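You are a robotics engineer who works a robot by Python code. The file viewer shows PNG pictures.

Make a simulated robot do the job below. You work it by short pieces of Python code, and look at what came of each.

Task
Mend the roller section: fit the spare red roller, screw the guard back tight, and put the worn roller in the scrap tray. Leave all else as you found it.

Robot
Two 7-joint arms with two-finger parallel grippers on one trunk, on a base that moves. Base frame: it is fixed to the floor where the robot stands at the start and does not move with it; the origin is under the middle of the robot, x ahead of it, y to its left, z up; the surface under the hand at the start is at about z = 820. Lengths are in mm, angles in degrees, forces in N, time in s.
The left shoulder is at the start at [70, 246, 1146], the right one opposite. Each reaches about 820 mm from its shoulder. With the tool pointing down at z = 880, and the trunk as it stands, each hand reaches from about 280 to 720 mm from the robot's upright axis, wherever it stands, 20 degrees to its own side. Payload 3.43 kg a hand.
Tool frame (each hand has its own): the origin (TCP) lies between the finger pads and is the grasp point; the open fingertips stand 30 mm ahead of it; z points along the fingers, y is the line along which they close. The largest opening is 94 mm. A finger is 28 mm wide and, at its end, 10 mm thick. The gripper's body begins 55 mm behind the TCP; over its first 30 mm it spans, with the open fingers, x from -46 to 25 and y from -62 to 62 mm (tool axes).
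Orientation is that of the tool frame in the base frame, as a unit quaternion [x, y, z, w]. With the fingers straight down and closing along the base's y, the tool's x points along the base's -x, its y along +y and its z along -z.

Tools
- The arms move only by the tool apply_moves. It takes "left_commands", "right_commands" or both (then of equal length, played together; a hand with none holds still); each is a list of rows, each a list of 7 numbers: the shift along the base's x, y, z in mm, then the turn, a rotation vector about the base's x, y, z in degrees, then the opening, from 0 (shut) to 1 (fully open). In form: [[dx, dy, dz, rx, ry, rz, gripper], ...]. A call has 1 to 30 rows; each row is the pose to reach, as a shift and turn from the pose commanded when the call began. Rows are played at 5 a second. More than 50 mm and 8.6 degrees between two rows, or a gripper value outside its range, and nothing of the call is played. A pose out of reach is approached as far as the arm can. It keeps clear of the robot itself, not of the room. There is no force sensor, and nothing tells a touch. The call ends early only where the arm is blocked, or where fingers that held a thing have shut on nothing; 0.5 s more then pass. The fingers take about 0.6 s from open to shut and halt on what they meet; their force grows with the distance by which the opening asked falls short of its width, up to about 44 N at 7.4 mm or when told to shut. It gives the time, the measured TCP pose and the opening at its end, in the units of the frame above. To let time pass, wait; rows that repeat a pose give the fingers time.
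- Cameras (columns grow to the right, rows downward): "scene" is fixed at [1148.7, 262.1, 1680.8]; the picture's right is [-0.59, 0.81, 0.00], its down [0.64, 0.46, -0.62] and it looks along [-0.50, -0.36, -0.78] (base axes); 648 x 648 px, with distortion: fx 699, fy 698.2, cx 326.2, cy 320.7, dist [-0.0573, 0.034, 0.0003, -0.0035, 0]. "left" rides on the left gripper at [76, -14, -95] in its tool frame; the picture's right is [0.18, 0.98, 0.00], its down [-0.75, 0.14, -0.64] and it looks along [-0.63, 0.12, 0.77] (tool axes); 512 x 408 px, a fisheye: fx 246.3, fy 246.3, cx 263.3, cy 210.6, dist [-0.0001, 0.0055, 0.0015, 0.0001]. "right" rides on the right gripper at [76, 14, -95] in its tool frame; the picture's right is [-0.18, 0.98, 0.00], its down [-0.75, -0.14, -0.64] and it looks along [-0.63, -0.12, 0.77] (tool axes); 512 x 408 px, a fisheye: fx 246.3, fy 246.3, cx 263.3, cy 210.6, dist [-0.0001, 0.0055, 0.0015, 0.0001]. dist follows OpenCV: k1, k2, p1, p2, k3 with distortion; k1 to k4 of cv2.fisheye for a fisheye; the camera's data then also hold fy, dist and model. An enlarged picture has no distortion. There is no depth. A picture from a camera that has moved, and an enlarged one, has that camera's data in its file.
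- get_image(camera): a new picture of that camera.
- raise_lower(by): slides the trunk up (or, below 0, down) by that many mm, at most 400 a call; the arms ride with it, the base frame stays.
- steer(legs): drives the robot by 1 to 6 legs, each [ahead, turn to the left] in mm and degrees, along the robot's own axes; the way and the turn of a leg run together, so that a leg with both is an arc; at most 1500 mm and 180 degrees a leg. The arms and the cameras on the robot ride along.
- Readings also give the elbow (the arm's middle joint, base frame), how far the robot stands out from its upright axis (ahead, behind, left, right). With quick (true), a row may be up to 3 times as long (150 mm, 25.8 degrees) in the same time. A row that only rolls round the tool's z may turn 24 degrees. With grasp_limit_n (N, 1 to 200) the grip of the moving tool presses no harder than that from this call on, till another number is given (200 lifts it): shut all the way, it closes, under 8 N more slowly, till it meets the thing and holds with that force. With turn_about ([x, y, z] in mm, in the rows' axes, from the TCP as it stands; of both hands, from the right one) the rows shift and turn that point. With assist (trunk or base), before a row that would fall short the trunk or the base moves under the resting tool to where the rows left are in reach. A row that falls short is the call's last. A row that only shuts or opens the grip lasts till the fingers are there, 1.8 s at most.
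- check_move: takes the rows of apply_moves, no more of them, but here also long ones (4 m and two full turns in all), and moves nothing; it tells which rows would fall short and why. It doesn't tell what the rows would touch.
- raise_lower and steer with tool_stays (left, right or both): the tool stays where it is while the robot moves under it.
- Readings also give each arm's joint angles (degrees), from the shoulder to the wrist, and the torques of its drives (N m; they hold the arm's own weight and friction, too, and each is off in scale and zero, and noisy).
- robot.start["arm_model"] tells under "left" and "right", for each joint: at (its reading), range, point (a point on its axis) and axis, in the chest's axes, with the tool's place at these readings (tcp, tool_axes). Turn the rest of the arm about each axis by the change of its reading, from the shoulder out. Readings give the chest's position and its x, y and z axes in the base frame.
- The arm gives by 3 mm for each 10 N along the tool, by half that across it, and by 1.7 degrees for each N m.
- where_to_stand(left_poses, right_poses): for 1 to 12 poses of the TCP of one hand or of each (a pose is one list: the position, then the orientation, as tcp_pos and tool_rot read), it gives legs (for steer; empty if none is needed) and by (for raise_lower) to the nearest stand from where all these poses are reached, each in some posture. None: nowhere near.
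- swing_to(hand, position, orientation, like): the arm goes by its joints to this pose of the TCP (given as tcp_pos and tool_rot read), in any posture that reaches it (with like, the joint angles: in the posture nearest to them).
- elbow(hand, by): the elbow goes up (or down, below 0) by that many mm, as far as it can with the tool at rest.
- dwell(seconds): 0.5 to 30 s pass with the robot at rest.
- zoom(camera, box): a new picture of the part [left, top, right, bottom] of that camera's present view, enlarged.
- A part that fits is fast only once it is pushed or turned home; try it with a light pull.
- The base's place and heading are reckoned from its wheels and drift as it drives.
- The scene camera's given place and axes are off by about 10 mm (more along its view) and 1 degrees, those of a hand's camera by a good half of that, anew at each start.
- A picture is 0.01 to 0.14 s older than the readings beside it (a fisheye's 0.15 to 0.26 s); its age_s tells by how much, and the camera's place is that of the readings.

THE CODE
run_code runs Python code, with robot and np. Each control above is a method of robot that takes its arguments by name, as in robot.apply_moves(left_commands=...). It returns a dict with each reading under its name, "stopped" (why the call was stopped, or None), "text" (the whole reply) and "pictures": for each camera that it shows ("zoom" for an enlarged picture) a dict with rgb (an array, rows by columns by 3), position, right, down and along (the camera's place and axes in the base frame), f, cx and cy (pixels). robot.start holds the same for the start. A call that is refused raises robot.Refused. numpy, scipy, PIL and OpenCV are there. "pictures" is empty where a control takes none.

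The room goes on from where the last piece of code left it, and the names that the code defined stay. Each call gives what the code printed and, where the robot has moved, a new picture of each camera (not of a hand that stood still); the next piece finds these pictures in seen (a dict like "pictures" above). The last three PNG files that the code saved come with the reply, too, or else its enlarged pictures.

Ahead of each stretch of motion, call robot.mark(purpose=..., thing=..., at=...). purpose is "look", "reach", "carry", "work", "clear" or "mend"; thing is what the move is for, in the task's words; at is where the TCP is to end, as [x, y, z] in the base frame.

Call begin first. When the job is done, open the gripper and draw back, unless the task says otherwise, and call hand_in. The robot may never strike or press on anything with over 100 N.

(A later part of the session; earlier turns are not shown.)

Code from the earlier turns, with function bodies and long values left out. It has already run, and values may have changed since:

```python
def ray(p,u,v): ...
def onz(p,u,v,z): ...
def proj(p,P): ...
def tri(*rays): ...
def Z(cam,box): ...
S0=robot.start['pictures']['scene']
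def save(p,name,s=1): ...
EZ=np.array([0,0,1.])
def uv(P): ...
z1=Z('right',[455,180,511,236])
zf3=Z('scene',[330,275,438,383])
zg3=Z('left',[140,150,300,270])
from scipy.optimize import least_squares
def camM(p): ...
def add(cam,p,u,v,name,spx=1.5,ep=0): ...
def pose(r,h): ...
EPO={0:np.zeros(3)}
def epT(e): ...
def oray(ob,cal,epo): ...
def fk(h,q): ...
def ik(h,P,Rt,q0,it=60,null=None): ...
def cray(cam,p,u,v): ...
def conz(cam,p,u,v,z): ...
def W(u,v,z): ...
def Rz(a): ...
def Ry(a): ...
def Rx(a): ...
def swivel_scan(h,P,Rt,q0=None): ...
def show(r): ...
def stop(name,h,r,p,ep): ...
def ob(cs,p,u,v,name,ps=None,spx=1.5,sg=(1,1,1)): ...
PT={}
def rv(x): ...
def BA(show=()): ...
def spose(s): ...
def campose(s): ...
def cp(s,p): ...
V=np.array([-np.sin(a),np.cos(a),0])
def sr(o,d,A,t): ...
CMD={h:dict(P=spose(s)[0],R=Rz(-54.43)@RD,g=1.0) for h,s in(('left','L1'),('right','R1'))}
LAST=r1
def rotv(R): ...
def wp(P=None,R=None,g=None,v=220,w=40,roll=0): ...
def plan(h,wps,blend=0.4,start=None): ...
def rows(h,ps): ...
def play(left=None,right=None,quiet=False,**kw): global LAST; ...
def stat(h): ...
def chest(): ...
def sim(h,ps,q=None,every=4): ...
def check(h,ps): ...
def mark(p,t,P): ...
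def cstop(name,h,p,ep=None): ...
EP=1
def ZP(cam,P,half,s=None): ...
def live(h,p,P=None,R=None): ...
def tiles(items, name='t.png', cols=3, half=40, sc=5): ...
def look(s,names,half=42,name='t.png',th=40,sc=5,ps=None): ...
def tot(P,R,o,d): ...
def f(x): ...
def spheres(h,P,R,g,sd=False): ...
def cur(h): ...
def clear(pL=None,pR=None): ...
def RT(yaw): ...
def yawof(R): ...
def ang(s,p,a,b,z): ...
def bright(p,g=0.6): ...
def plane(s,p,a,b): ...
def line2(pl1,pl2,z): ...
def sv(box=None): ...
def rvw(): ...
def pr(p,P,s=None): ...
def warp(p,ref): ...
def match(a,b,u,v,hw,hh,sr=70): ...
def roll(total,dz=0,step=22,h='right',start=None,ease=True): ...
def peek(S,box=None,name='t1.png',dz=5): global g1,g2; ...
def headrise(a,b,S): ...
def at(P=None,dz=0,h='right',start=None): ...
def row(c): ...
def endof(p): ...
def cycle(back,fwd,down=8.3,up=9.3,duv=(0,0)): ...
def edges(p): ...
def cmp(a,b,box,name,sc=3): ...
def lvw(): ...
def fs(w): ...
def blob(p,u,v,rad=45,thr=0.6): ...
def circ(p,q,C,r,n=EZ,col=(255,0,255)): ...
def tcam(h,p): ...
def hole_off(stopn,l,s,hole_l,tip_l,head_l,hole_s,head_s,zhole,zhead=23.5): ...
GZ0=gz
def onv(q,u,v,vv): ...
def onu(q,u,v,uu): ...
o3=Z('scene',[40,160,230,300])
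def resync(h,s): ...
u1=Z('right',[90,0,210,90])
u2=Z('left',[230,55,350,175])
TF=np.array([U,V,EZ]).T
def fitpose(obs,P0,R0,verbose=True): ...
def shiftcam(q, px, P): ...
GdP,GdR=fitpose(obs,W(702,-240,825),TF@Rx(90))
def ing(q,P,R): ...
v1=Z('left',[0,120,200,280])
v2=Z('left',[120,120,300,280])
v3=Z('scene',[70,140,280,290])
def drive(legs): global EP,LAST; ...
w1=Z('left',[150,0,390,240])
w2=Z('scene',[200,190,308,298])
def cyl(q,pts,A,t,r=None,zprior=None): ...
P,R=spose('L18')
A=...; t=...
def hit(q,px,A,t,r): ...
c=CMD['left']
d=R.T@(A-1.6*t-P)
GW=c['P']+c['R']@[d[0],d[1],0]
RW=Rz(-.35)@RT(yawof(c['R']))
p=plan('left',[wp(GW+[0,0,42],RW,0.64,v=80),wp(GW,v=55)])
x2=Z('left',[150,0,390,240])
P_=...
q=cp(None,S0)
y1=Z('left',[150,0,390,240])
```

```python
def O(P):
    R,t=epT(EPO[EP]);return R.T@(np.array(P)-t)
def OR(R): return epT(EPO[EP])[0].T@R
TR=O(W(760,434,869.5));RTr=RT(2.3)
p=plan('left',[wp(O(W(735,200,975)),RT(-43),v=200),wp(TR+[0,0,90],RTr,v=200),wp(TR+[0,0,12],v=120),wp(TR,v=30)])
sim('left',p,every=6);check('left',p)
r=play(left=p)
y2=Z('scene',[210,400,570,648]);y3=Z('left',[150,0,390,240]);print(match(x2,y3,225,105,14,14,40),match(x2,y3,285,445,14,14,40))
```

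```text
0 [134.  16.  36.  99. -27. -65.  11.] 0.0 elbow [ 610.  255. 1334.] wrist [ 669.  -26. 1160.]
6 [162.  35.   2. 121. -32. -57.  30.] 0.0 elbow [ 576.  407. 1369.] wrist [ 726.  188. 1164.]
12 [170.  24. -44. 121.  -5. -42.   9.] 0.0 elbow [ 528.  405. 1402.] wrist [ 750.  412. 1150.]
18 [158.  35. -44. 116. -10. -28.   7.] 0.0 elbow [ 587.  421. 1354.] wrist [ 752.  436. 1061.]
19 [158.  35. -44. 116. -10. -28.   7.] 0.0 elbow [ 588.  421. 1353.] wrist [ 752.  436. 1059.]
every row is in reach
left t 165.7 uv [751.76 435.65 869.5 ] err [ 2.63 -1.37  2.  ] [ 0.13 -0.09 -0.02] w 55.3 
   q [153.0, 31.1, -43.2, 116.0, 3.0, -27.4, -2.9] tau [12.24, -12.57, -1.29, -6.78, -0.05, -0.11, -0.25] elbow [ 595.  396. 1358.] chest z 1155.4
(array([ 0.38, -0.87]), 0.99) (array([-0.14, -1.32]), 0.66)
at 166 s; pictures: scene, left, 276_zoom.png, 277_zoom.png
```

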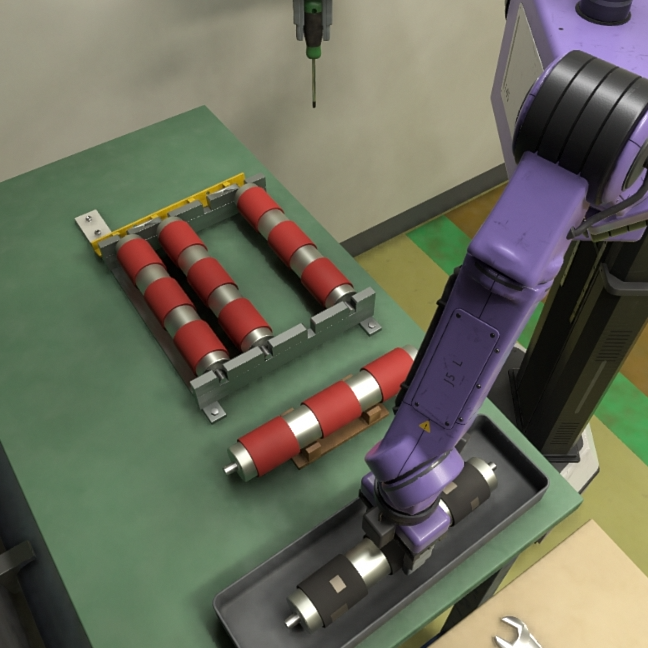

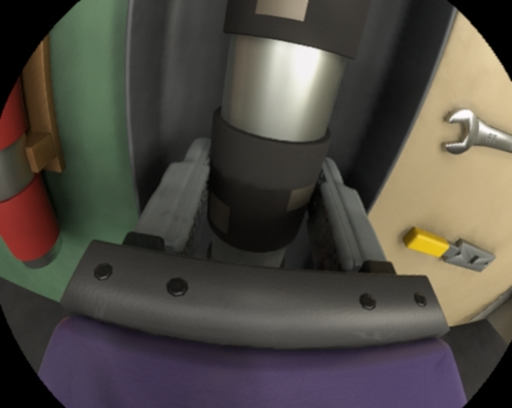

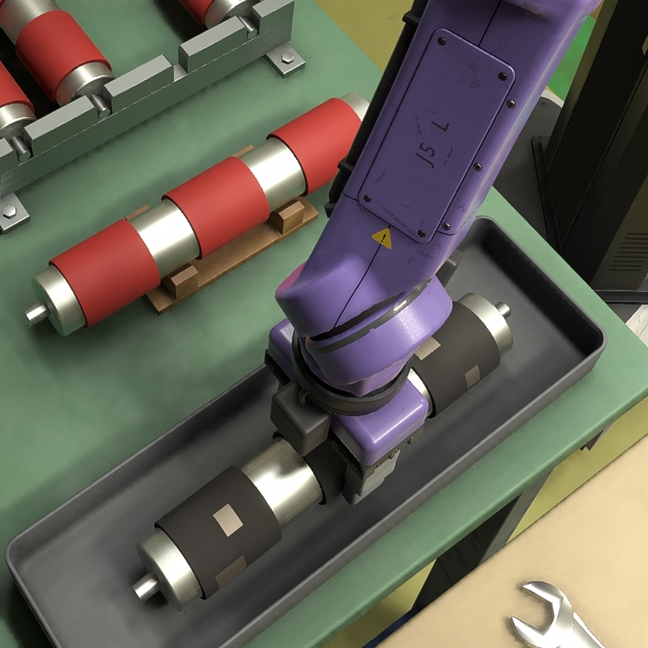

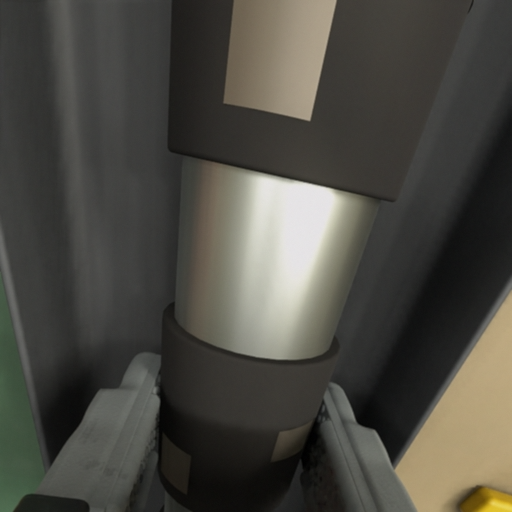

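```python
E1,e=tri(ray(cp(None,zf3),570,474),ray(cp('L0',zg3),443,123));print(uv(E1),e)
zz=Z('scene',[200,415,308,523]);q=cp(None,S0);E2=onz(q,226.5,471,E1[2]);print(uv(E2),np.linalg.norm(E2-E1))
SPC=(E1+E2)/2;d=uv(E2-E1);ysp=np.degrees(np.arctan2(d[1],d[0]));print(uv(SPC),ysp)
c=CMD['left'];T=O(SPC);T[2]=945
p=[(c['P'],c['R'],0.8)]+plan('left',[wp(c['P']+[0,0,95],v=160),wp(T+[0,0,20],RT(ysp),v=200),wp(T,v=100)],start=dict(c,g=.8))
sim('left',p,every=6);check('left',p+[(T-[0,0,70],RT(ysp),.8)])
mark("clear","worn roller",c['P']+[0,0,95]);r=play(left=p[:1],quiet=True)
mark("reach","spare red roller",T-[0,0,68]);r=play(left=p[1:])
a1_=Z('left',[150,0,390,240]);cstop('L21','left',a1_);a2_=Z('scene',[200,300,450,500])
save(bright(a1_),'t1.png',2);save(a2_,'t2.png',1.5)
```

```text
[553.72 243.31 858.11] [0.95, 0.95]
[875.36 242.   858.11] 321.64412881024305
[714.54 242.65 858.11] -0.23324604275432365
0 [153.  32. -43. 116.   3. -27.  -3.] 0.0 elbow [ 596.  399. 1355.] wrist [ 752.  436. 1059.]
6 [164.  13. -38. 125.  10. -39.   7.] 0.0 elbow [ 524.  345. 1416.] wrist [ 735.  361. 1155.]
11 [158.   4. -19. 128.  17. -34.  18.] 0.0 elbow [ 522.  279. 1411.] wrist [ 709.  244. 1135.]
every row is in reach
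left t 169.0 uv [709.45 243.58 945.  ] err [ 0.12 -2.2  -0.9 ] [ 0.21  0.15 -0.05] w 75.2 
   q [156.8, 1.8, -19.5, 127.9, 20.5, -35.0, 15.6] tau [15.22, -4.24, -1.06, -8.9, -0.04, 0.02, -0.26] elbow [ 518.  268. 1408.] chest z 1155.5
L21 meas-cmd [ 0.51 -1.79 -0.89] [ 0.18  0.1  -0.05]
at 169 s; pictures: scene, left, t1.png, t2.png
```

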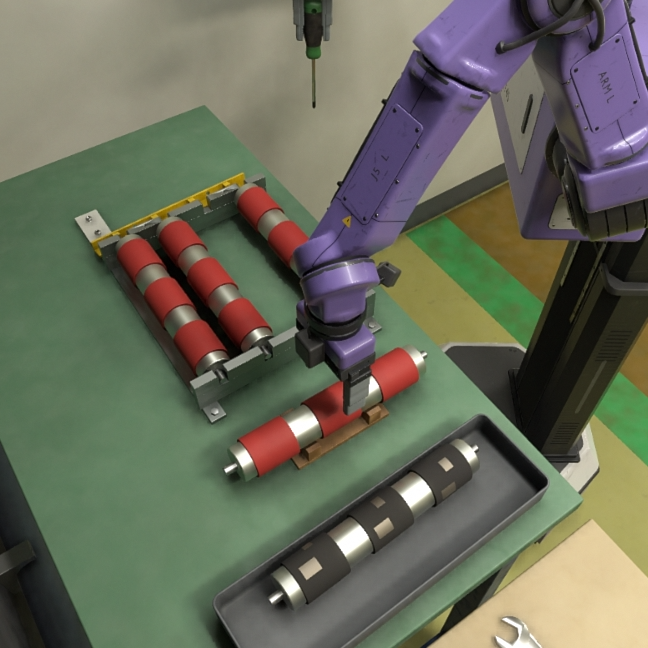

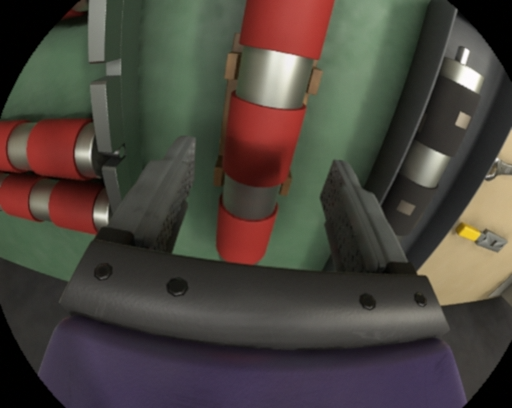

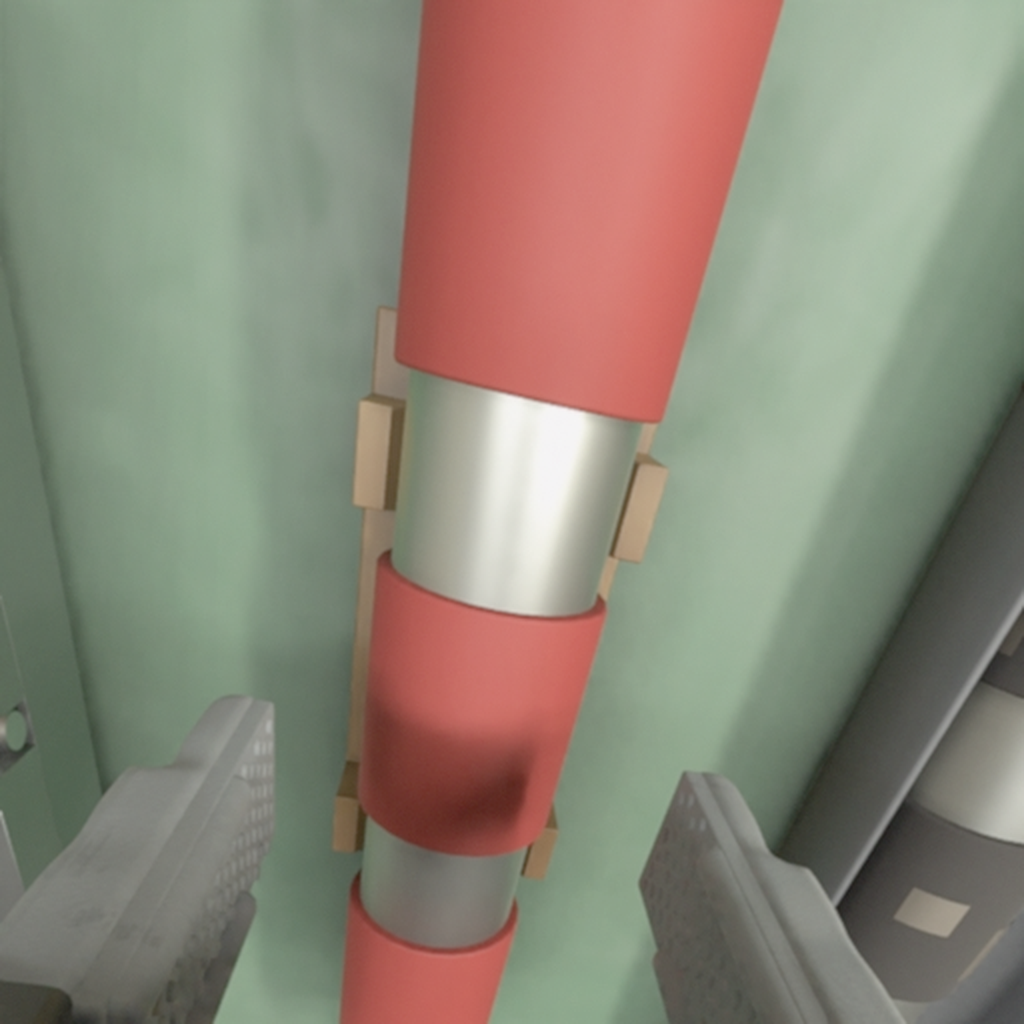

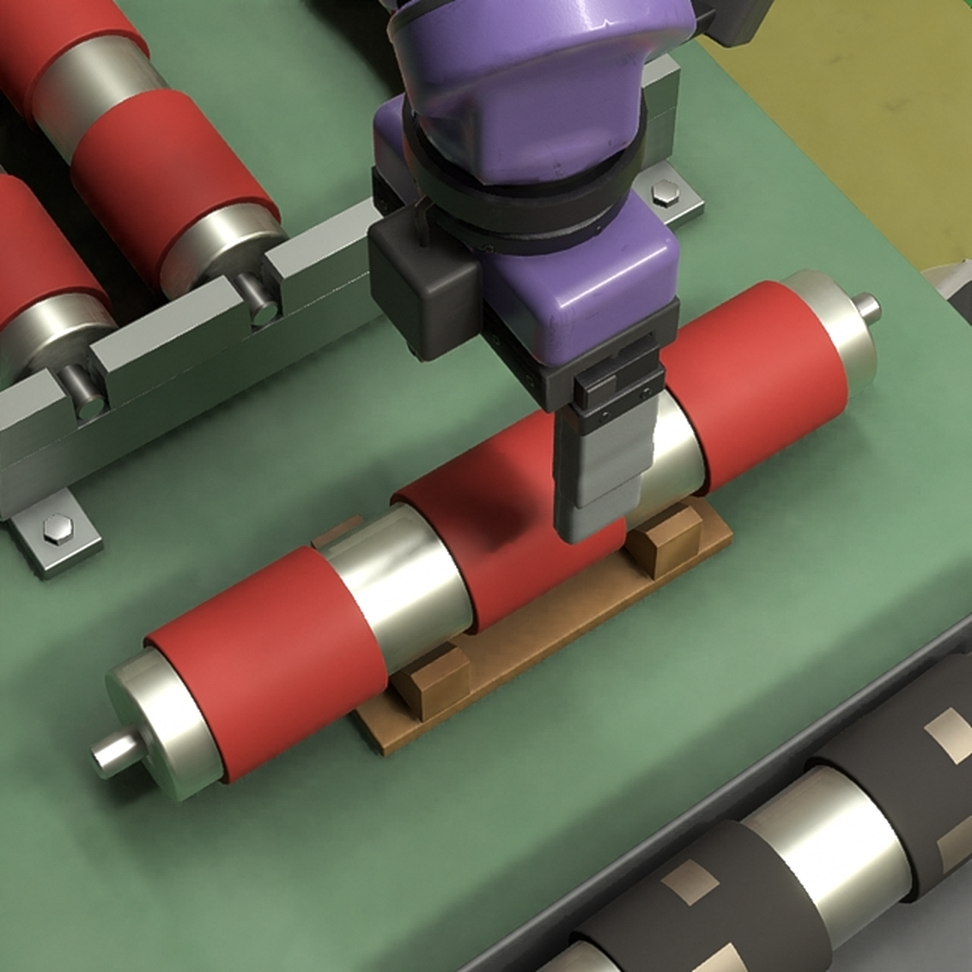

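```python
def cylT(p,pts,z0,k=1.):
    q=tcam('left',p);rs=[ray(q,*(np.array(a)*k)) for a in pts]
    def f(x):
        A=np.array([0,x[0],x[1]]);t=np.array([1,np.radians(x[2]),np.radians(x[3])]);t/=np.linalg.norm(t)
        return np.r_[[abs(sr(o,d,A,t)[1])-28 for o,d in rs],x[3]*.3],A,t
    o=least_squares(lambda x:f(x)[0],[0,z0,0,0]);e,A,t=f(o.x);print('y,z,yaw,pitch',o.x,e.round(1));return q,A,t
q,A,t=cylT(a1_,[(423,3),(395,350),(377,570),(359,790),(349,900),(341,1015),(783,3),(665,410),(606,612),(547,825),(517,915),(491,1015)],86,.5)
xs=[hit(q,np.array(p)/2,A,t,r_)[0] for p,r_ in[((528,398),28),((490,612),25),((450,855),28),((435,948),25)]];print(xs,np.mean(xs))
qw,Aw,tw=cylT(w1,[(411,3),(388,325),(370,560),(355,790),(343,900),(781,3),(668,392),(607,605),(543,825),(516,915)],86,.5)
xw=[hit(qw,np.array(p)/2,Aw,tw,r_)[0] for p,r_ in[((520,371),28),((490,600),25),((450,852),28),((430,950),25)]];print(xw,np.mean(xw))
qh,Ah,th=cylT(x2,[(172,2),(168,145),(162,320),(159,460),(471,2),(400,190),(339,350)],21)
xh=[hit(qh,p,Ah,th,r_)[0] for p,r_ in[((280,178),28),((245,356),25)]];print(xh)
```

```text
y,z,yaw,pitch [ 0.7  90.72  0.35 -0.24] [ 0.  -0.  -0.  -0.   0.3 -0.2  0.1 -0.  -0.2  0.5 -0.7  0.2 -0.1]
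[np.float64(62.504037672621884), np.float64(25.271118502273858), np.float64(-36.39160482378152), np.float64(-73.22571390532703)] -5.460540638553201
y,z,yaw,pitch [-0.7  87.2   0.43 -0.7 ] [ 0.2 -0.   0.  -0.6  0.4  0.  -0.   0.1  0.1 -0.2 -0.2]
[np.float64(65.99610511123862), np.float64(28.657881397629346), np.float64(-33.196275626022555), np.float64(-71.57709236743086)] -2.5298453711463615
y,z,yaw,pitch [ 0.03 22.   -0.18 -0.75] [-0.  -0.   0.2 -0.2  0.1  0.1 -0.1 -0.2]
[np.float64(69.18113220644067), np.float64(32.52354694192843)]
at 169 s; pictures: none, as the robot has not moved
```

```python
c=CMD['left'];GS=c['P']+c['R']@[-5.4,0.65,90.72-22.0];RSp=c['R']@Rz(0.3)
r=play(left=plan('left',[wp(GS+[0,0,35],RSp,0.72,v=100),wp(GS,v=70)])+[(GS,RSp,0.)])
b1_=Z('left',[150,0,390,240]);cstop('L22','left',b1_)
cmp(x2,b1_,[120,0,490,512],'t1.png',2)
```

```text
left t 171.7 uv [714.85 244.21 876.28] err [ 1.28 -1.01 -1.58] [0.09 0.13 0.25] w 55.1 
   q [144.4, 7.4, -17.5, 124.5, 18.3, -23.1, 10.9] tau [17.26, -5.55, -1.15, -6.76, 0.14, -0.14, -0.16] elbow [ 575.  262. 1368.] chest z 1155.5
L22 meas-cmd [ 0.97 -1.06 -0.78] [0.12 0.03 0.19]
at 172 s; pictures: scene, left, t1.png
```

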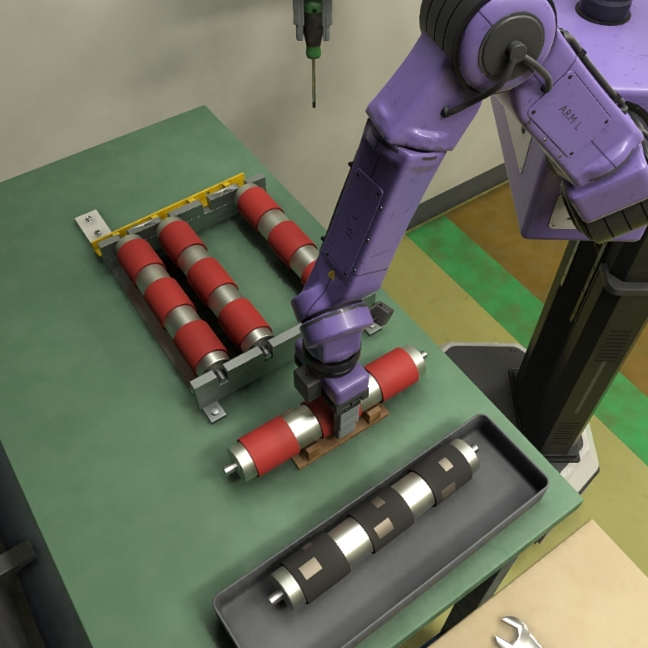

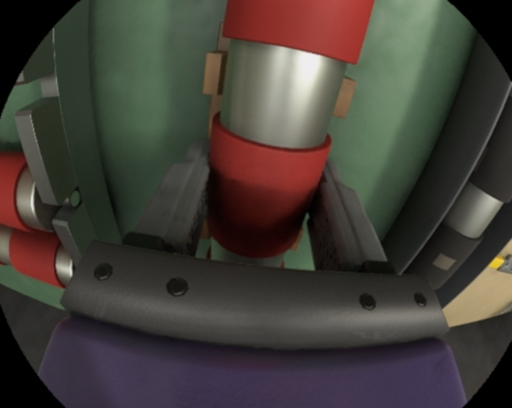

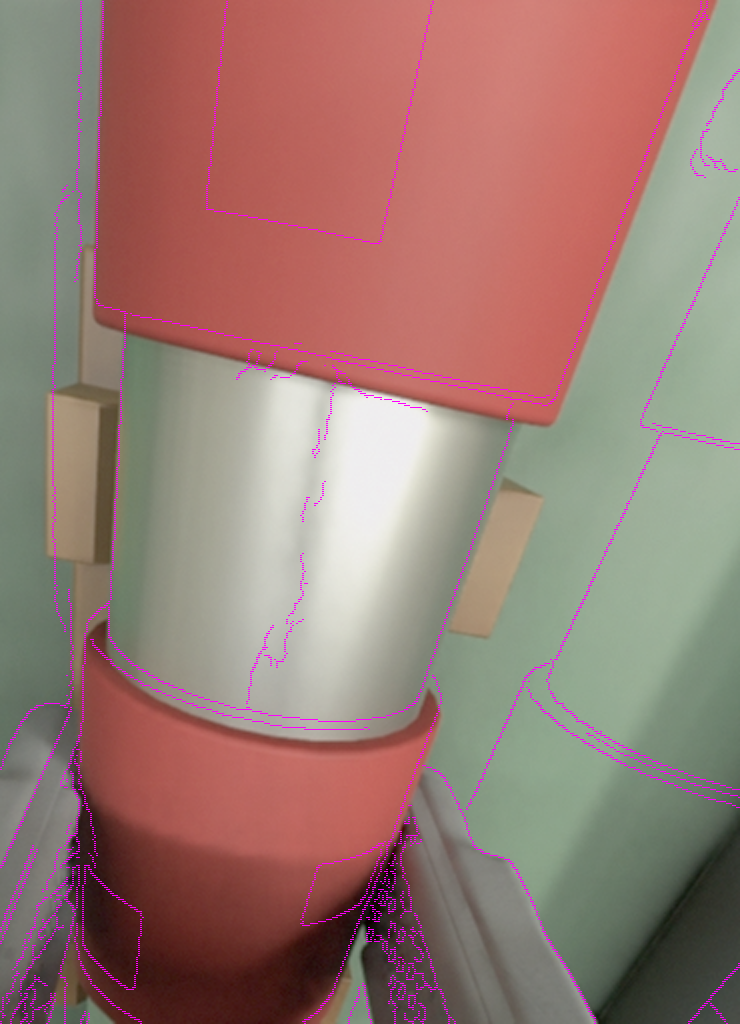

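```python
GN=GW+W(0,2.5,0)
mark("carry","spare red roller",GN)
p=plan('left',[wp(GS+[0,0,20],v=70),wp(GS+[0,0,105],v=170),wp(GN+[0,0,95],RW,v=200),wp(GN+[0,0,70],v=100),wp(GN+[0,0,29],v=60)])
r=play(left=p)
c1_=Z('left',[150,0,390,240]);cstop('L23','left',c1_);print(match(b1_,c1_,280,190,60,14,20))
c2_=Z('scene',[255,265,363,373]);c3_=Z('scene',[150,150,258,258])
save(c2_,'t1.png',1.3);save(bright(c3_),'t2.png',1.3)
```

```text
left t 177.1 uv [666.39 -33.89 914.  ] err [ 0.54 -1.5   0.2 ] [ 0.09 -0.07  0.44] w 55.1 
   q [136.0, -7.1, 17.4, 96.2, 1.0, -46.9, -16.2] tau [26.25, 4.25, 1.11, -11.51, 0.15, -0.17, -0.21] elbow [ 549.  172. 1341.] chest z 1153.6
L23 meas-cmd [-0.1  -2.14 -0.41] [ 0.12 -0.11  0.38]
(array([-7.93,  9.7 ]), 0.67)
at 177 s; pictures: scene, left, t1.png, t2.png
```

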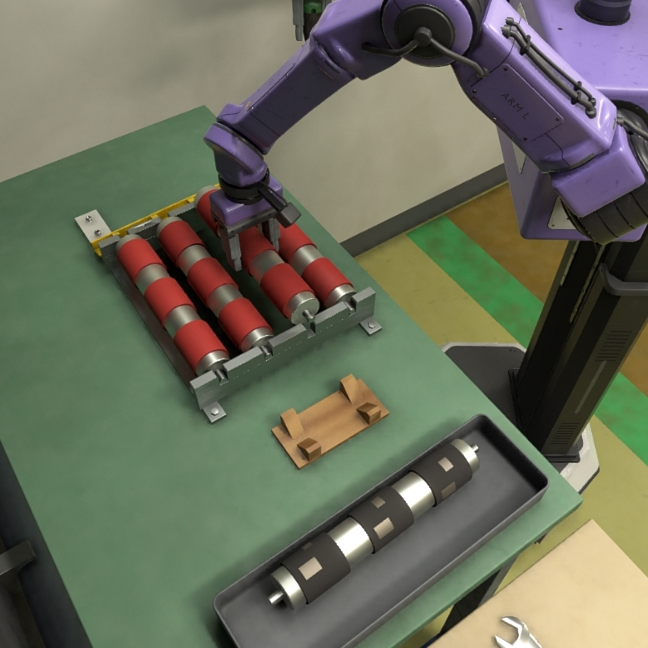

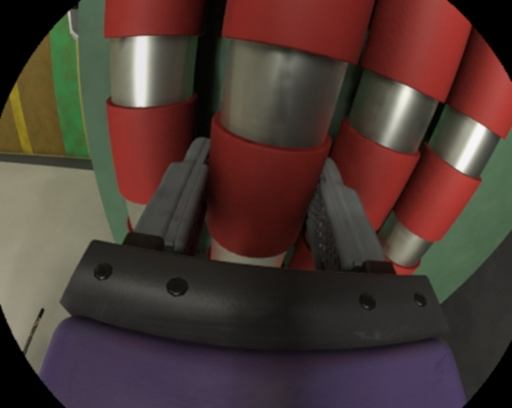

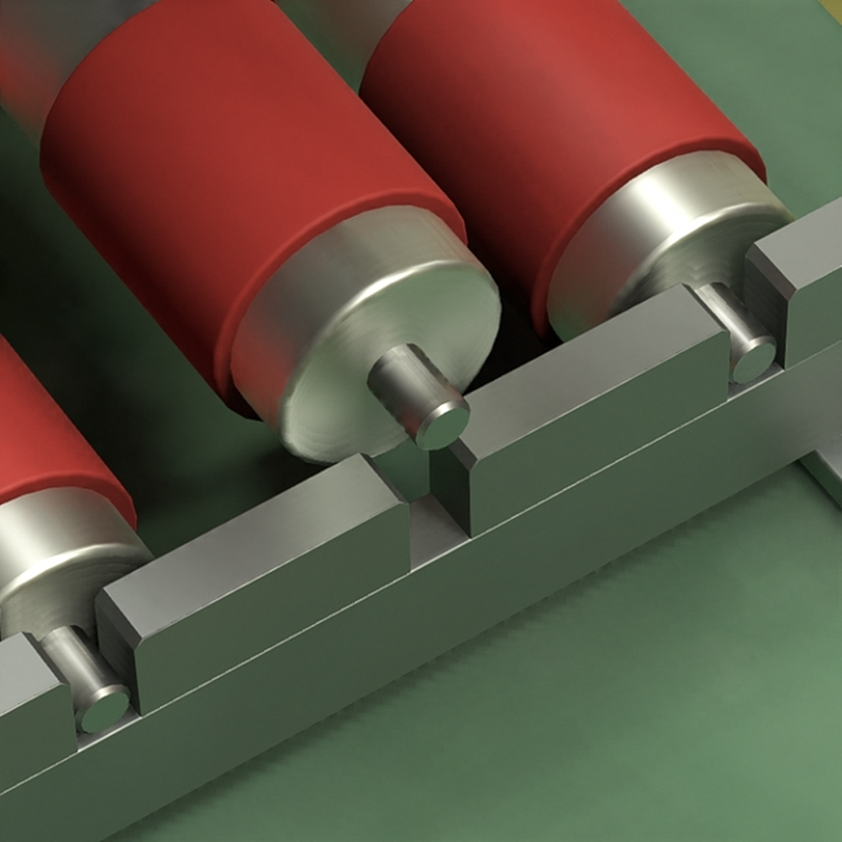

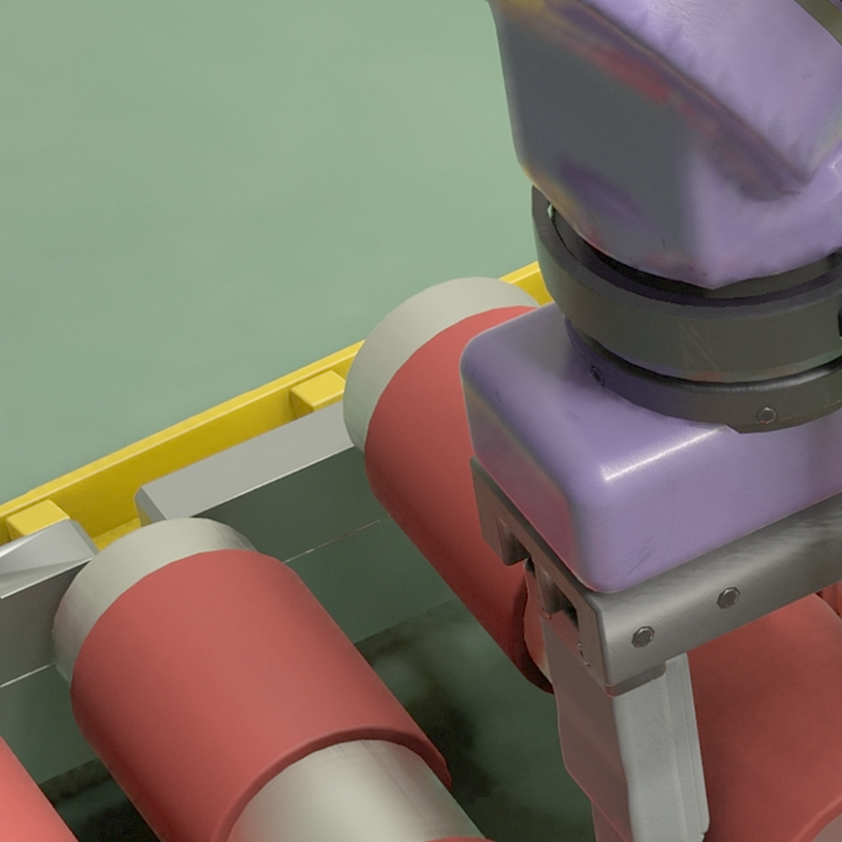

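```python
q=cp(None,c2_);k=1/1.3
print('neighbours',[uv(onz(q,a*k,b*k,863.5)) for a,b in[(754,364),(104,713)]],'slot',uv(onv(q,411*k,573*k,126.9)),uv(onv(q,470*k,538*k,126.9)))
for z in(891,892.5,894): print(uv(onz(q,443*k,428*k,z)))
def endfit(p,pts,k,vv):
    q=cp(None,p);X=np.array([uv(onv(q,a*k,b*k,vv))[[0,2]] for a,b in pts]);o=least_squares(lambda x:np.linalg.norm(X-x,axis=1)-25,X.mean(0)-[0,15]);return o.x,o.fun.round(1)
print('new',endfit(c3_,[(344,400),(357,352),(390,312),(430,286),(472,277)],k,-182.5))
print('old',endfit(GZ0,[(595,565),(611,519),(652,477),(700,452),(750,446)],1/1.5,-184))
print('nbr',endfit(c3_,[(53,635),(66,592),(103,551),(147,525),(190,518)],k,-183))
print(match(b1_,c1_,168,160,10,10,20),match(b1_,c1_,395,210,10,10,20))
```

```text
neighbours [array([596.65, 125.79, 863.5 ]), array([740.75, 124.83, 863.5 ])] slot [675.67 126.9  858.51] [662.47 126.9  859.36]
[665.61 123.27 891.  ]
[666.25 124.25 892.5 ]
[666.89 125.24 894.  ]
new (array([665.65, 892.32]), array([-0.4,  0.2,  0.2,  0.2, -0.4]))
old (array([666.93, 861.61]), array([-0.8,  0.5,  0.4,  0.1, -0.5]))
nbr (array([738.49, 862.21]), array([-0.3,  0.2,  0. ,  0.2, -0.3]))
(array([13.69, 14.49]), 0.4) (array([-4.41, -0.84]), 0.57)
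at 177 s; pictures: none, as the robot has not moved
```

```python
c=CMD['left'];GN=GN+W(1.7,.3,-1.2);RN=Rz(-.28)@RW
r=play(left=plan('left',[wp(GN+[0,0,26],RN,v=15),wp(GN,v=22)]))
d1_=Z('left',[150,0,390,240]);cstop('L24','left',d1_)
c2b=Z('scene',[255,265,363,373]);c3b=Z('scene',[150,150,258,258])
save(c2b,'t1.png',1.3);save(bright(c3b),'t2.png',1.3);cmp(c1_,d1_,[120,0,490,512],'t3.png',2)
```

```text
left t 179.4 uv [668.09 -33.59 883.8 ] err [-0.56 -2.02  0.8 ] [ 0.09 -0.07  0.15] w 55.1 
   q [131.8, -8.0, 16.3, 95.0, -0.5, -43.3, -17.4] tau [25.55, 2.91, 0.9, -10.68, 0.0, -0.01, -0.21] elbow [ 553.  162. 1324.] chest z 1153.6
L24 meas-cmd [-0.37 -1.92  0.31] [ 0.14 -0.03  0.19]
at 179 s; pictures: scene, left, t1.png, t2.png, t3.png
```

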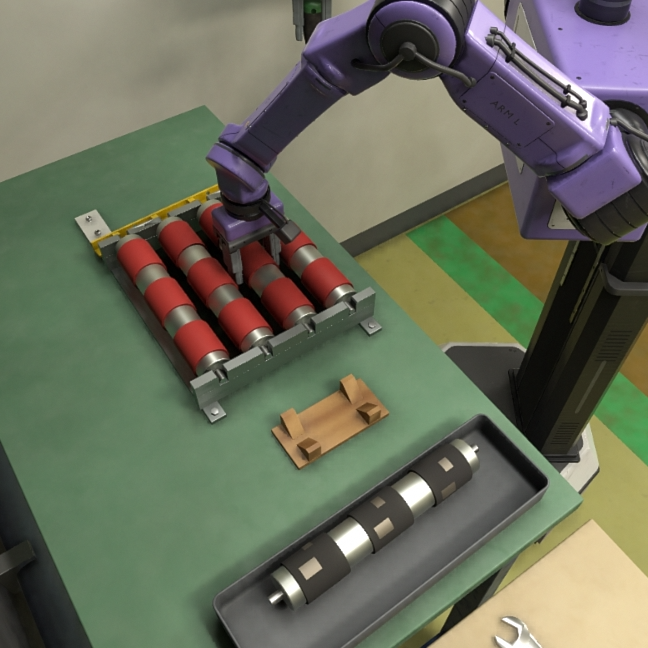

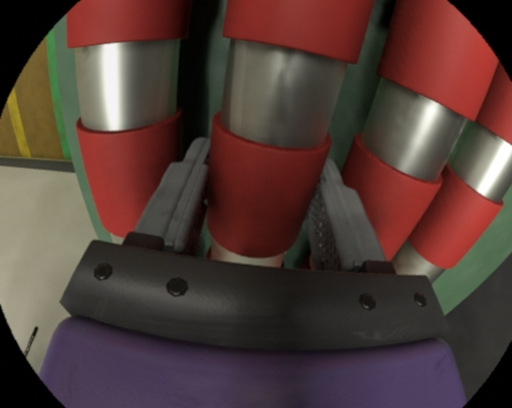

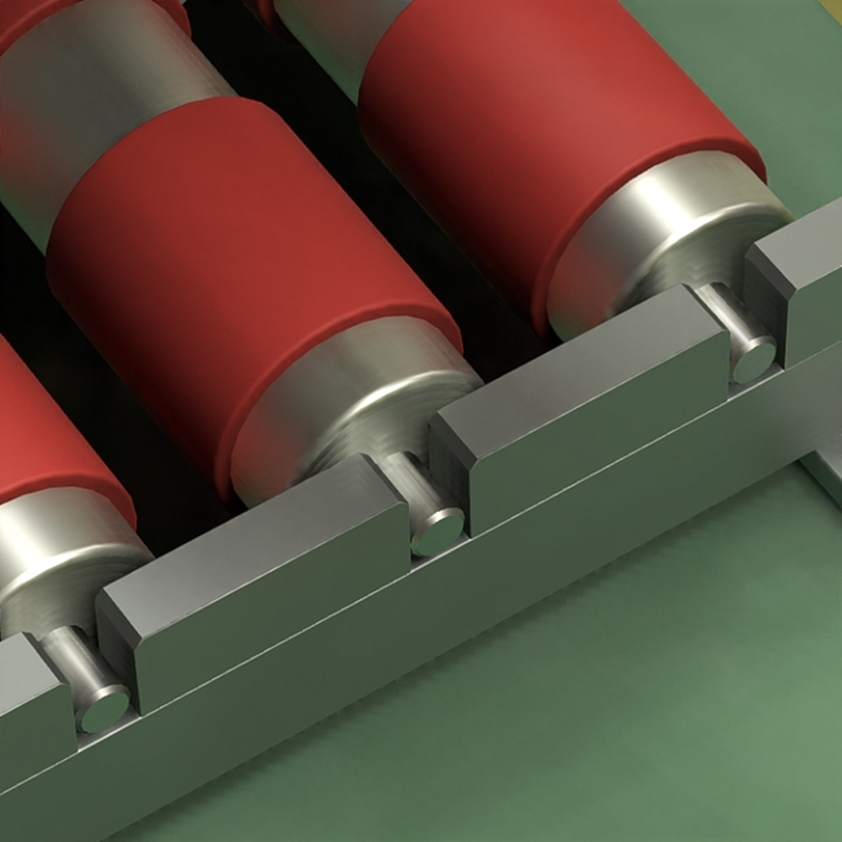

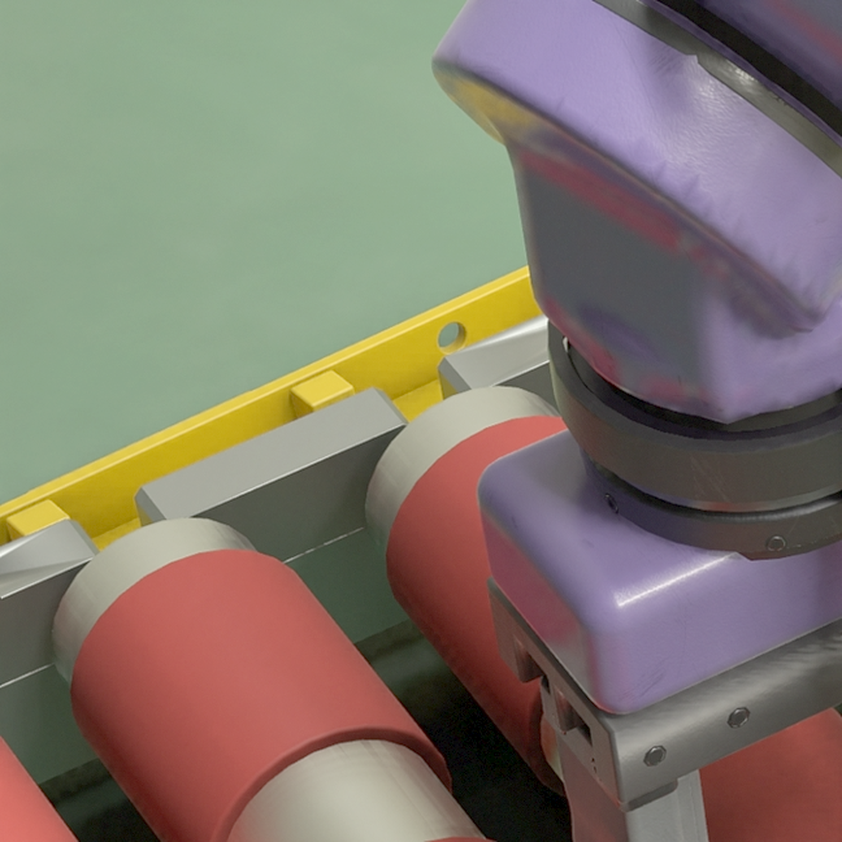

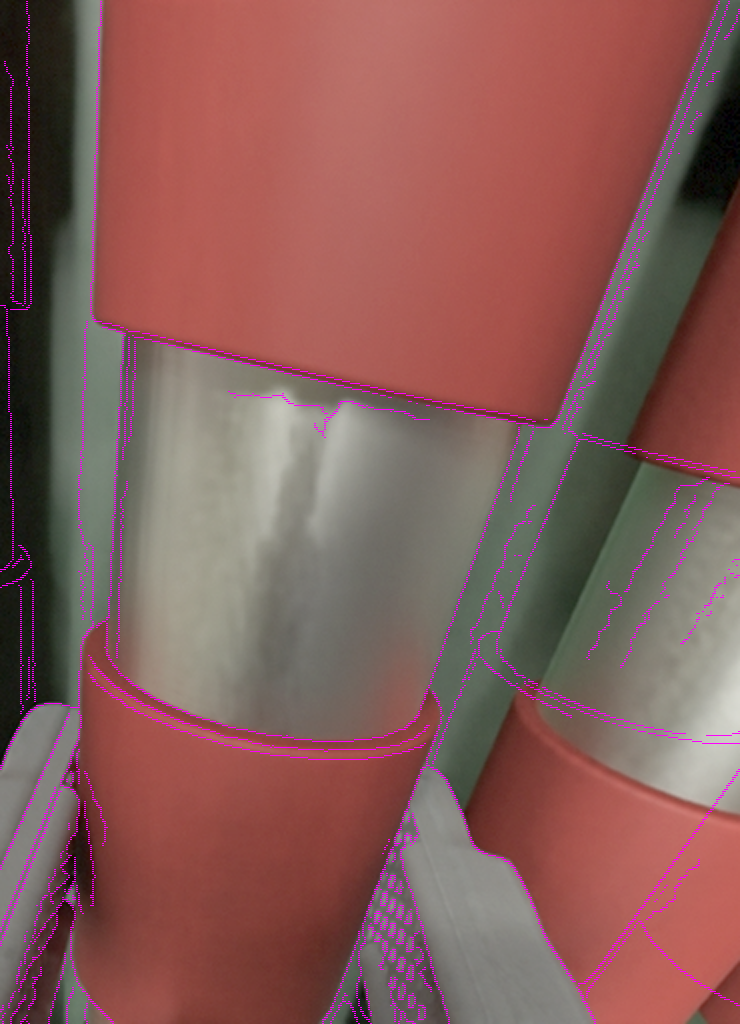

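```python
k=1/1.5
q2=shiftcam(cp('L17',v2),(594*k,247*k),W(852.5,-187.4,881.1));q1=cp('L17',v1);q1['position']=q2['position'];q3=cp(None,v3)
qr=shiftcam(cp('R16',u1),(511*k,381*k),PT['bNR']);ql=shiftcam(cp('L16',u2),(157*k,208*k),W(852.5,-187.4,881.1))
def gobs(D,H,a0,a1,lw):
    o=[(qr,a,m,3) for a,m in[((562,489),(-150,3,-D)),((610,543),(-150,19,-3)),((622,553),(-150,19,0)),((638,546),(-150,0,0)),((732,296),(-72,12,0))]]
    o+=[(ql,a,m,2) for a,m in[((345,184),(150,3,-D)),((502,235),(150,19,-3)),((534,241),(150,19,0)),((552,214),(150,0,0)),((357,528),(108+lw,a1,-3-H)),((346,601),(108-lw,a1,-3-H)),((381,494),(108+lw,a0,-3-H))]]
    o+=[(q1,a,m,1.5) for a,m in[((236,271),(-150,3,-D)),((252,331),(-150,19,-3)),((428,339),(-72,12,-3))]]
    o+=[(q2,a,m,1.5) for a,m in[((574,371),(150,19,-3)),((573,381),(150,19,0)),((579,331),(150,3,-3)),((122,258),(36-lw,a0,-3-H)),((164,263),(36+lw,a0,-3-H)),((147,295),(36+lw,a1,-3-H)),((102,291),(36-lw,a1,-3-H)),((115,322),(36-lw,a1,-3)),((159,327),(36+lw,a1,-3))]]
    o+=[(q3,a,m,1) for a,m in[((803,292),(-150,19,0)),((640,386),(-72,12,-3)),((98,612),(150,19,0)),((142,680),(150,3,-D))]]
    return o
def f(x):
    R=rv(x[3:6])@GdR
    return np.concatenate([(proj(q,GdP+x[:3]+R@np.array(m,float))-np.array(px)*k)/s for q,px,m,s in gobs(*x[6:])])
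o=least_squares(f,np.r_[np.zeros(6),26,10,6,18,5],loss='soft_l1');print(o.x,o.fun.round(1))
GdP=GdP+o.x[:3];GdR=rv(o.x[3:6])@GdR;GD,GH=o.x[6:8]
print(uv(GdP),TF.T@GdR)
for m in[(-150,0,-GD),(-150,0,0),(150,0,-GD),(150,0,0),(0,0,15),(0,10,15)]: print(m,uv(GdP+GdR@m))
o_,d_=ray(ing(q2,GdP,GdR),146*k,349*k);print('handle',o_+d_*(10-o_[1])/d_[1])
```

```text
shift [-1.16  0.43 -0.3 ]
shift [-0.6   2.72  1.14]
shift [-0.56  1.1   0.11]
[ 0.65  0.05 -3.71  6.89 -2.34  0.02 25.37  8.07  2.58 15.55  4.99] [ 4.3  0.5  1.5 -0.2  0.6 -0.9  2.4  0.5 -0.  -1.9 -0.5 -1.  11.7  0.7 10.  -0.4 -0.6 -6.3 17.2  0.2 16.8 -1.8  9.2 -2.3 10.3 -0.  -0.2 -2.  -3.4 -1.1  0.4
 -3.2  0.6 -2.9  1.5  0.8 -1.7 -0.4 -3.2 -0.9 -7.7 -5.6 -5.7 -5.7 -7.7 -6.1 -9.6 -6.5 -3.3 -0.6 -1.7 -1.9  3.7 -7.1  3.3 -1.8]
[ 707.38 -250.65  831.14] [[ 0.99 -0.09  0.1 ]
 [ 0.11  0.09 -0.99]
 [ 0.08  0.99  0.1 ]]
(-150, 0, np.float64(-25.369247044946555)) [ 556.26 -241.98  815.97]
(-150, 0, 0) [ 558.81 -267.08  818.6 ]
(150, 0, np.float64(-25.369247044946555)) [ 853.4  -209.11  841.04]
(150, 0, 0) [ 855.95 -234.21  843.67]
(0, 0, 15) [ 708.89 -265.49  832.69]
(0, 10, 15) [ 707.95 -264.54  842.6 ]
handle [37.08 10.   10.78]
at 179 s; pictures: none, as the robot has not moved
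```

```python
v3n=Z('scene',[70,140,280,290]);o3n=Z('scene',[40,160,230,300])
print(match(v3,v3n,80,430,22,30,15),match(o3,o3n,190,390,22,30,15),match(v3,v3n,375,278,20,12,15))
def f(x):
    R=rv(x[3:6])@GdR
    return np.concatenate([(proj(q,GdP+x[:3]+R@np.array(m,float))-np.array(px)*k)/s for q,px,m,s in gobs(*x[6:])[12:]])
o=least_squares(f,np.r_[np.zeros(6),26,10,6,18,5],loss='soft_l1');print(o.x,o.fun.round(1))
it=[]
for p,q in((v2,q2),(u2,ql),(v1,q1),(v3,q3)):
    for qq,px,m,s in gobs(25,10,6,16,5):
        if qq is q and m in[(150,19,-3),(36+5,16,-13),(-150,19,-3),(150,19,0),(108+5,16,-13)] and not(q is not q3 and m==(150,19,0)): it.append((bright(p),px[0]*k,px[1]*k,str(m)))
tiles(it,'t1.png',half=50,sc=4)
```

```text
(array([0.  , 0.06]), 0.99) (array([0.01, 0.17]), 0.94) (array([0.09, 0.03]), 0.99)
[-2.72 -2.39 -9.53 16.77 -0.85 -1.75 25.78 10.65  5.39 18.04  5.49] [ 0.3 -0.9 -0.1 -1.2 -0.1 -1.  -0.6  0.7 -0.4 -0.4 -0.7 -0.2 -0.2  0.1  0.3 -0.  -0.4  0.3 -0.3 -0.1  0.2 -0.2 -0.2 -0.4 -2.3 -1.1 -1.4  0.4 -0.3  0.4 -0.4
 -0. ]
at 179 s; pictures: t1.png
```

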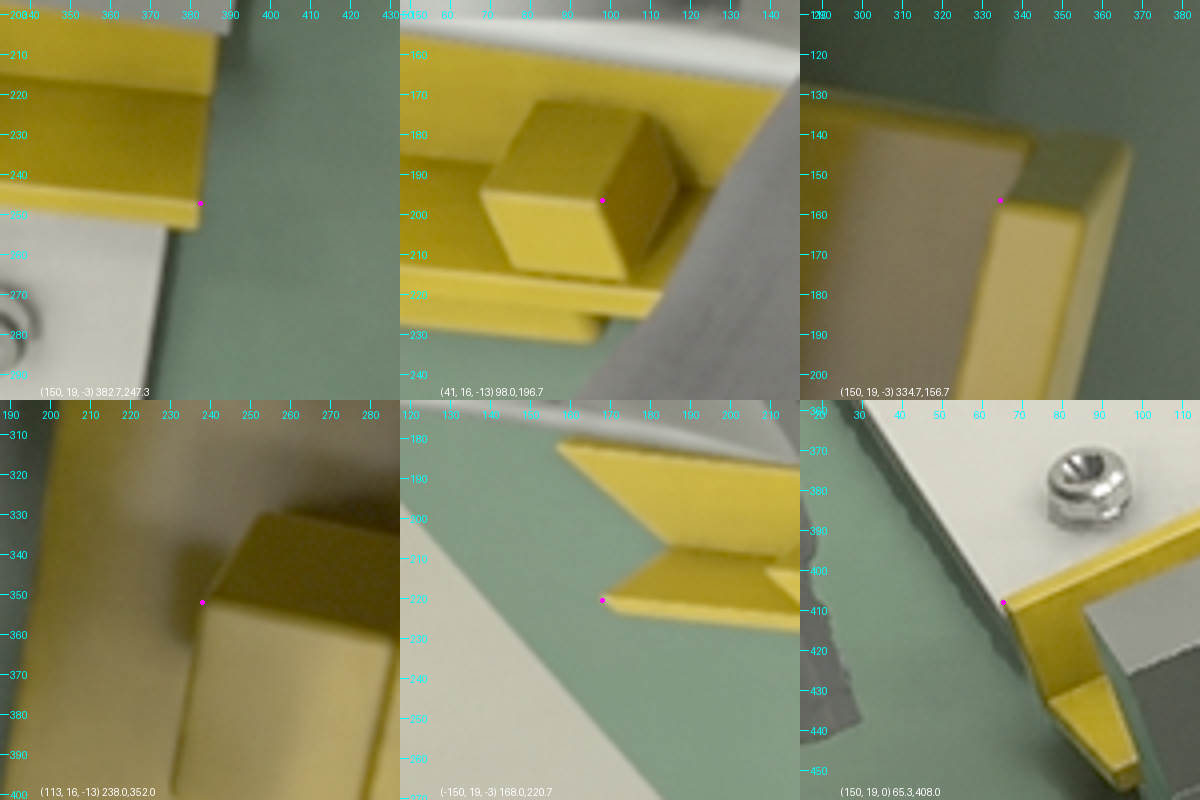

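```python
GdP=GdP+o.x[:3];GdR=rv(o.x[3:6])@GdR;GD,GH=o.x[6:8]
print(uv(GdP),TF.T@GdR)
for m in[(-150,0,-GD),(-150,0,0),(150,0,-GD),(150,0,0),(-30,0,15),(30,0,15),(0,10,15)]: print(m,uv(GdP+GdR@m))
o_,d_=ray(ing(q2,GdP,GdR),146*k,349*k);print('handle',o_+d_*(10-o_[1])/d_[1])
print('bolt in guard frame',GdR.T@(PT['bFR']-GdP),uv(PT['bFR']),GdR.T@(W(830,-226,827.5)-GdP),GdR.T@(PT['bFR']+W(0,-4.5,0)-GdP))
for q,px,m,s in gobs(*o.x[6:])[:12]: print(m,proj(q,GdP+GdR@np.array(m,float))-np.array(px)*k)
```

```text
[ 705.58 -253.79  821.61] [[ 1.   -0.02  0.07]
 [ 0.06 -0.18 -0.98]
 [ 0.03  0.98 -0.18]]
(-150, 0, np.float64(-25.780631253336598)) [ 554.2  -238.    822.18]
(-150, 0, 0) [ 555.94 -263.28  817.47]
(150, 0, np.float64(-25.780631253336598)) [ 853.49 -219.01  830.46]
(150, 0, 0) [ 855.22 -244.3   825.75]
(-30, 0, 15) [ 676.66 -270.4   818.04]
(30, 0, 15) [ 736.52 -266.6   819.7 ]
(0, 10, 15) [ 706.43 -270.34  828.7 ]
handle [29.78 10.   15.48]
bolt in guard frame [134.35  -0.02 -28.79] [ 837.67 -217.05  830.56] [126.04  -1.26 -19.96] [134.06   0.81 -24.38]
(-150, 3, np.float64(-25.780631253336598)) [ 1.07 -1.22]
(-150, 19, -3) [6.29 4.31]
(-150, 19, 0) [3.85 2.25]
(-150, 0, 0) [-0.93 -0.09]
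(-72, 12, 0) [6.81 7.49]
(150, 3, np.float64(-25.780631253336598)) [49.02 -2.05]
(150, 19, -3) [86.1  -6.37]
(150, 19, 0) [79.42 -9.07]
(150, 0, 0) [ 26.71 -14.11]
(np.float64(113.49460901060506), np.float64(18.04335680647439), np.float64(-13.651342383216466)) [ 78.68 -12.98]
(np.float64(102.50539098939494), np.float64(18.04335680647439), np.float64(-13.651342383216466)) [ 73.78 -13.14]
(np.float64(113.49460901060506), np.float64(5.3878104581590085), np.float64(-13.651342383216466)) [ 44.03 -13.52]
at 179 s; pictures: none, as the robot has not moved
```

```python
c=CMD['left']
mark("clear","spare red roller",c['P']+[0,0,66])
p=[(c['P'],c['R'],0.655)]+plan('left',[wp(c['P']+[0,0,30],v=60),wp(c['P']+[0,0,66],g=0.78,v=120)],start=dict(c,g=.655))
r=play(left=p)
e1_=Z('scene',[255,265,363,373]);print(match(c2b,e1_,338,410,25,25,10))
mark("mend","guard",W(706,-270,851))
r=drive([[230,0]])
e2_=Z('left',[120,120,300,280]);cstop('L25','left',e2_);e3_=Z('scene',[70,140,280,290])
z25=look('L25',['kNR','kFR','hR'],name='t3.png',th=80,sc=3)
save(bright(e2_),'t1.png',1.5);save(e3_,'t2.png',1.5)
```

```text
left t 181.9 uv [668.09 -33.59 949.8 ] err [ 0.32 -0.24 -2.5 ] [-0.07 -0.09  0.31] w 73.9 
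   q [140.5, -5.4, 18.4, 97.1, 2.4, -51.4, -15.5] tau [21.27, 2.32, 0.75, -10.47, 0.06, -0.05, -0.24] elbow [ 536.  188. 1357.] chest z 1153.6
(array([0.38, 5.06]), 0.71)
None [238.8, 106.6, -54.5] [373.1, -75.9, -54.4]
[np.float64(-0.08591307660376257), np.float64(-0.1596733080257029), np.float64(-0.10929921965171029)] [1.8  0.78 1.66]
left t 184.0 uv [ 852.53 -167.19  949.8 ] err [-0.82 -0.13 -1.9 ] [ 0.03 -0.16  0.27] w 73.9 
   q [140.6, -5.4, 18.4, 97.1, 2.4, -51.4, -15.5] tau [21.74, 2.44, 1.22, -10.77, 0.13, -0.2, -0.2] elbow [ 724.   54. 1360.] chest z 1153.2
right t 184.0 uv [ 585.09 -395.01 1085.  ] err [ 0.29  0.56 -0.3 ] [0.02 0.16 0.01] w 32.4 
   q [81.8, 59.7, 120.2, 118.2, -22.8, -147.4, -151.9] tau [12.7, -0.07, 6.83, -0.54, 0.04, -0.09, 0.07] elbow [ 289. -488. 1143.] chest z 1153.2
L25 meas-cmd [-0.41 -0.3  -1.35] [ 0.04 -0.22  0.31]
at 184 s; pictures: scene, right, left, t3.png, t1.png, t2.png
```

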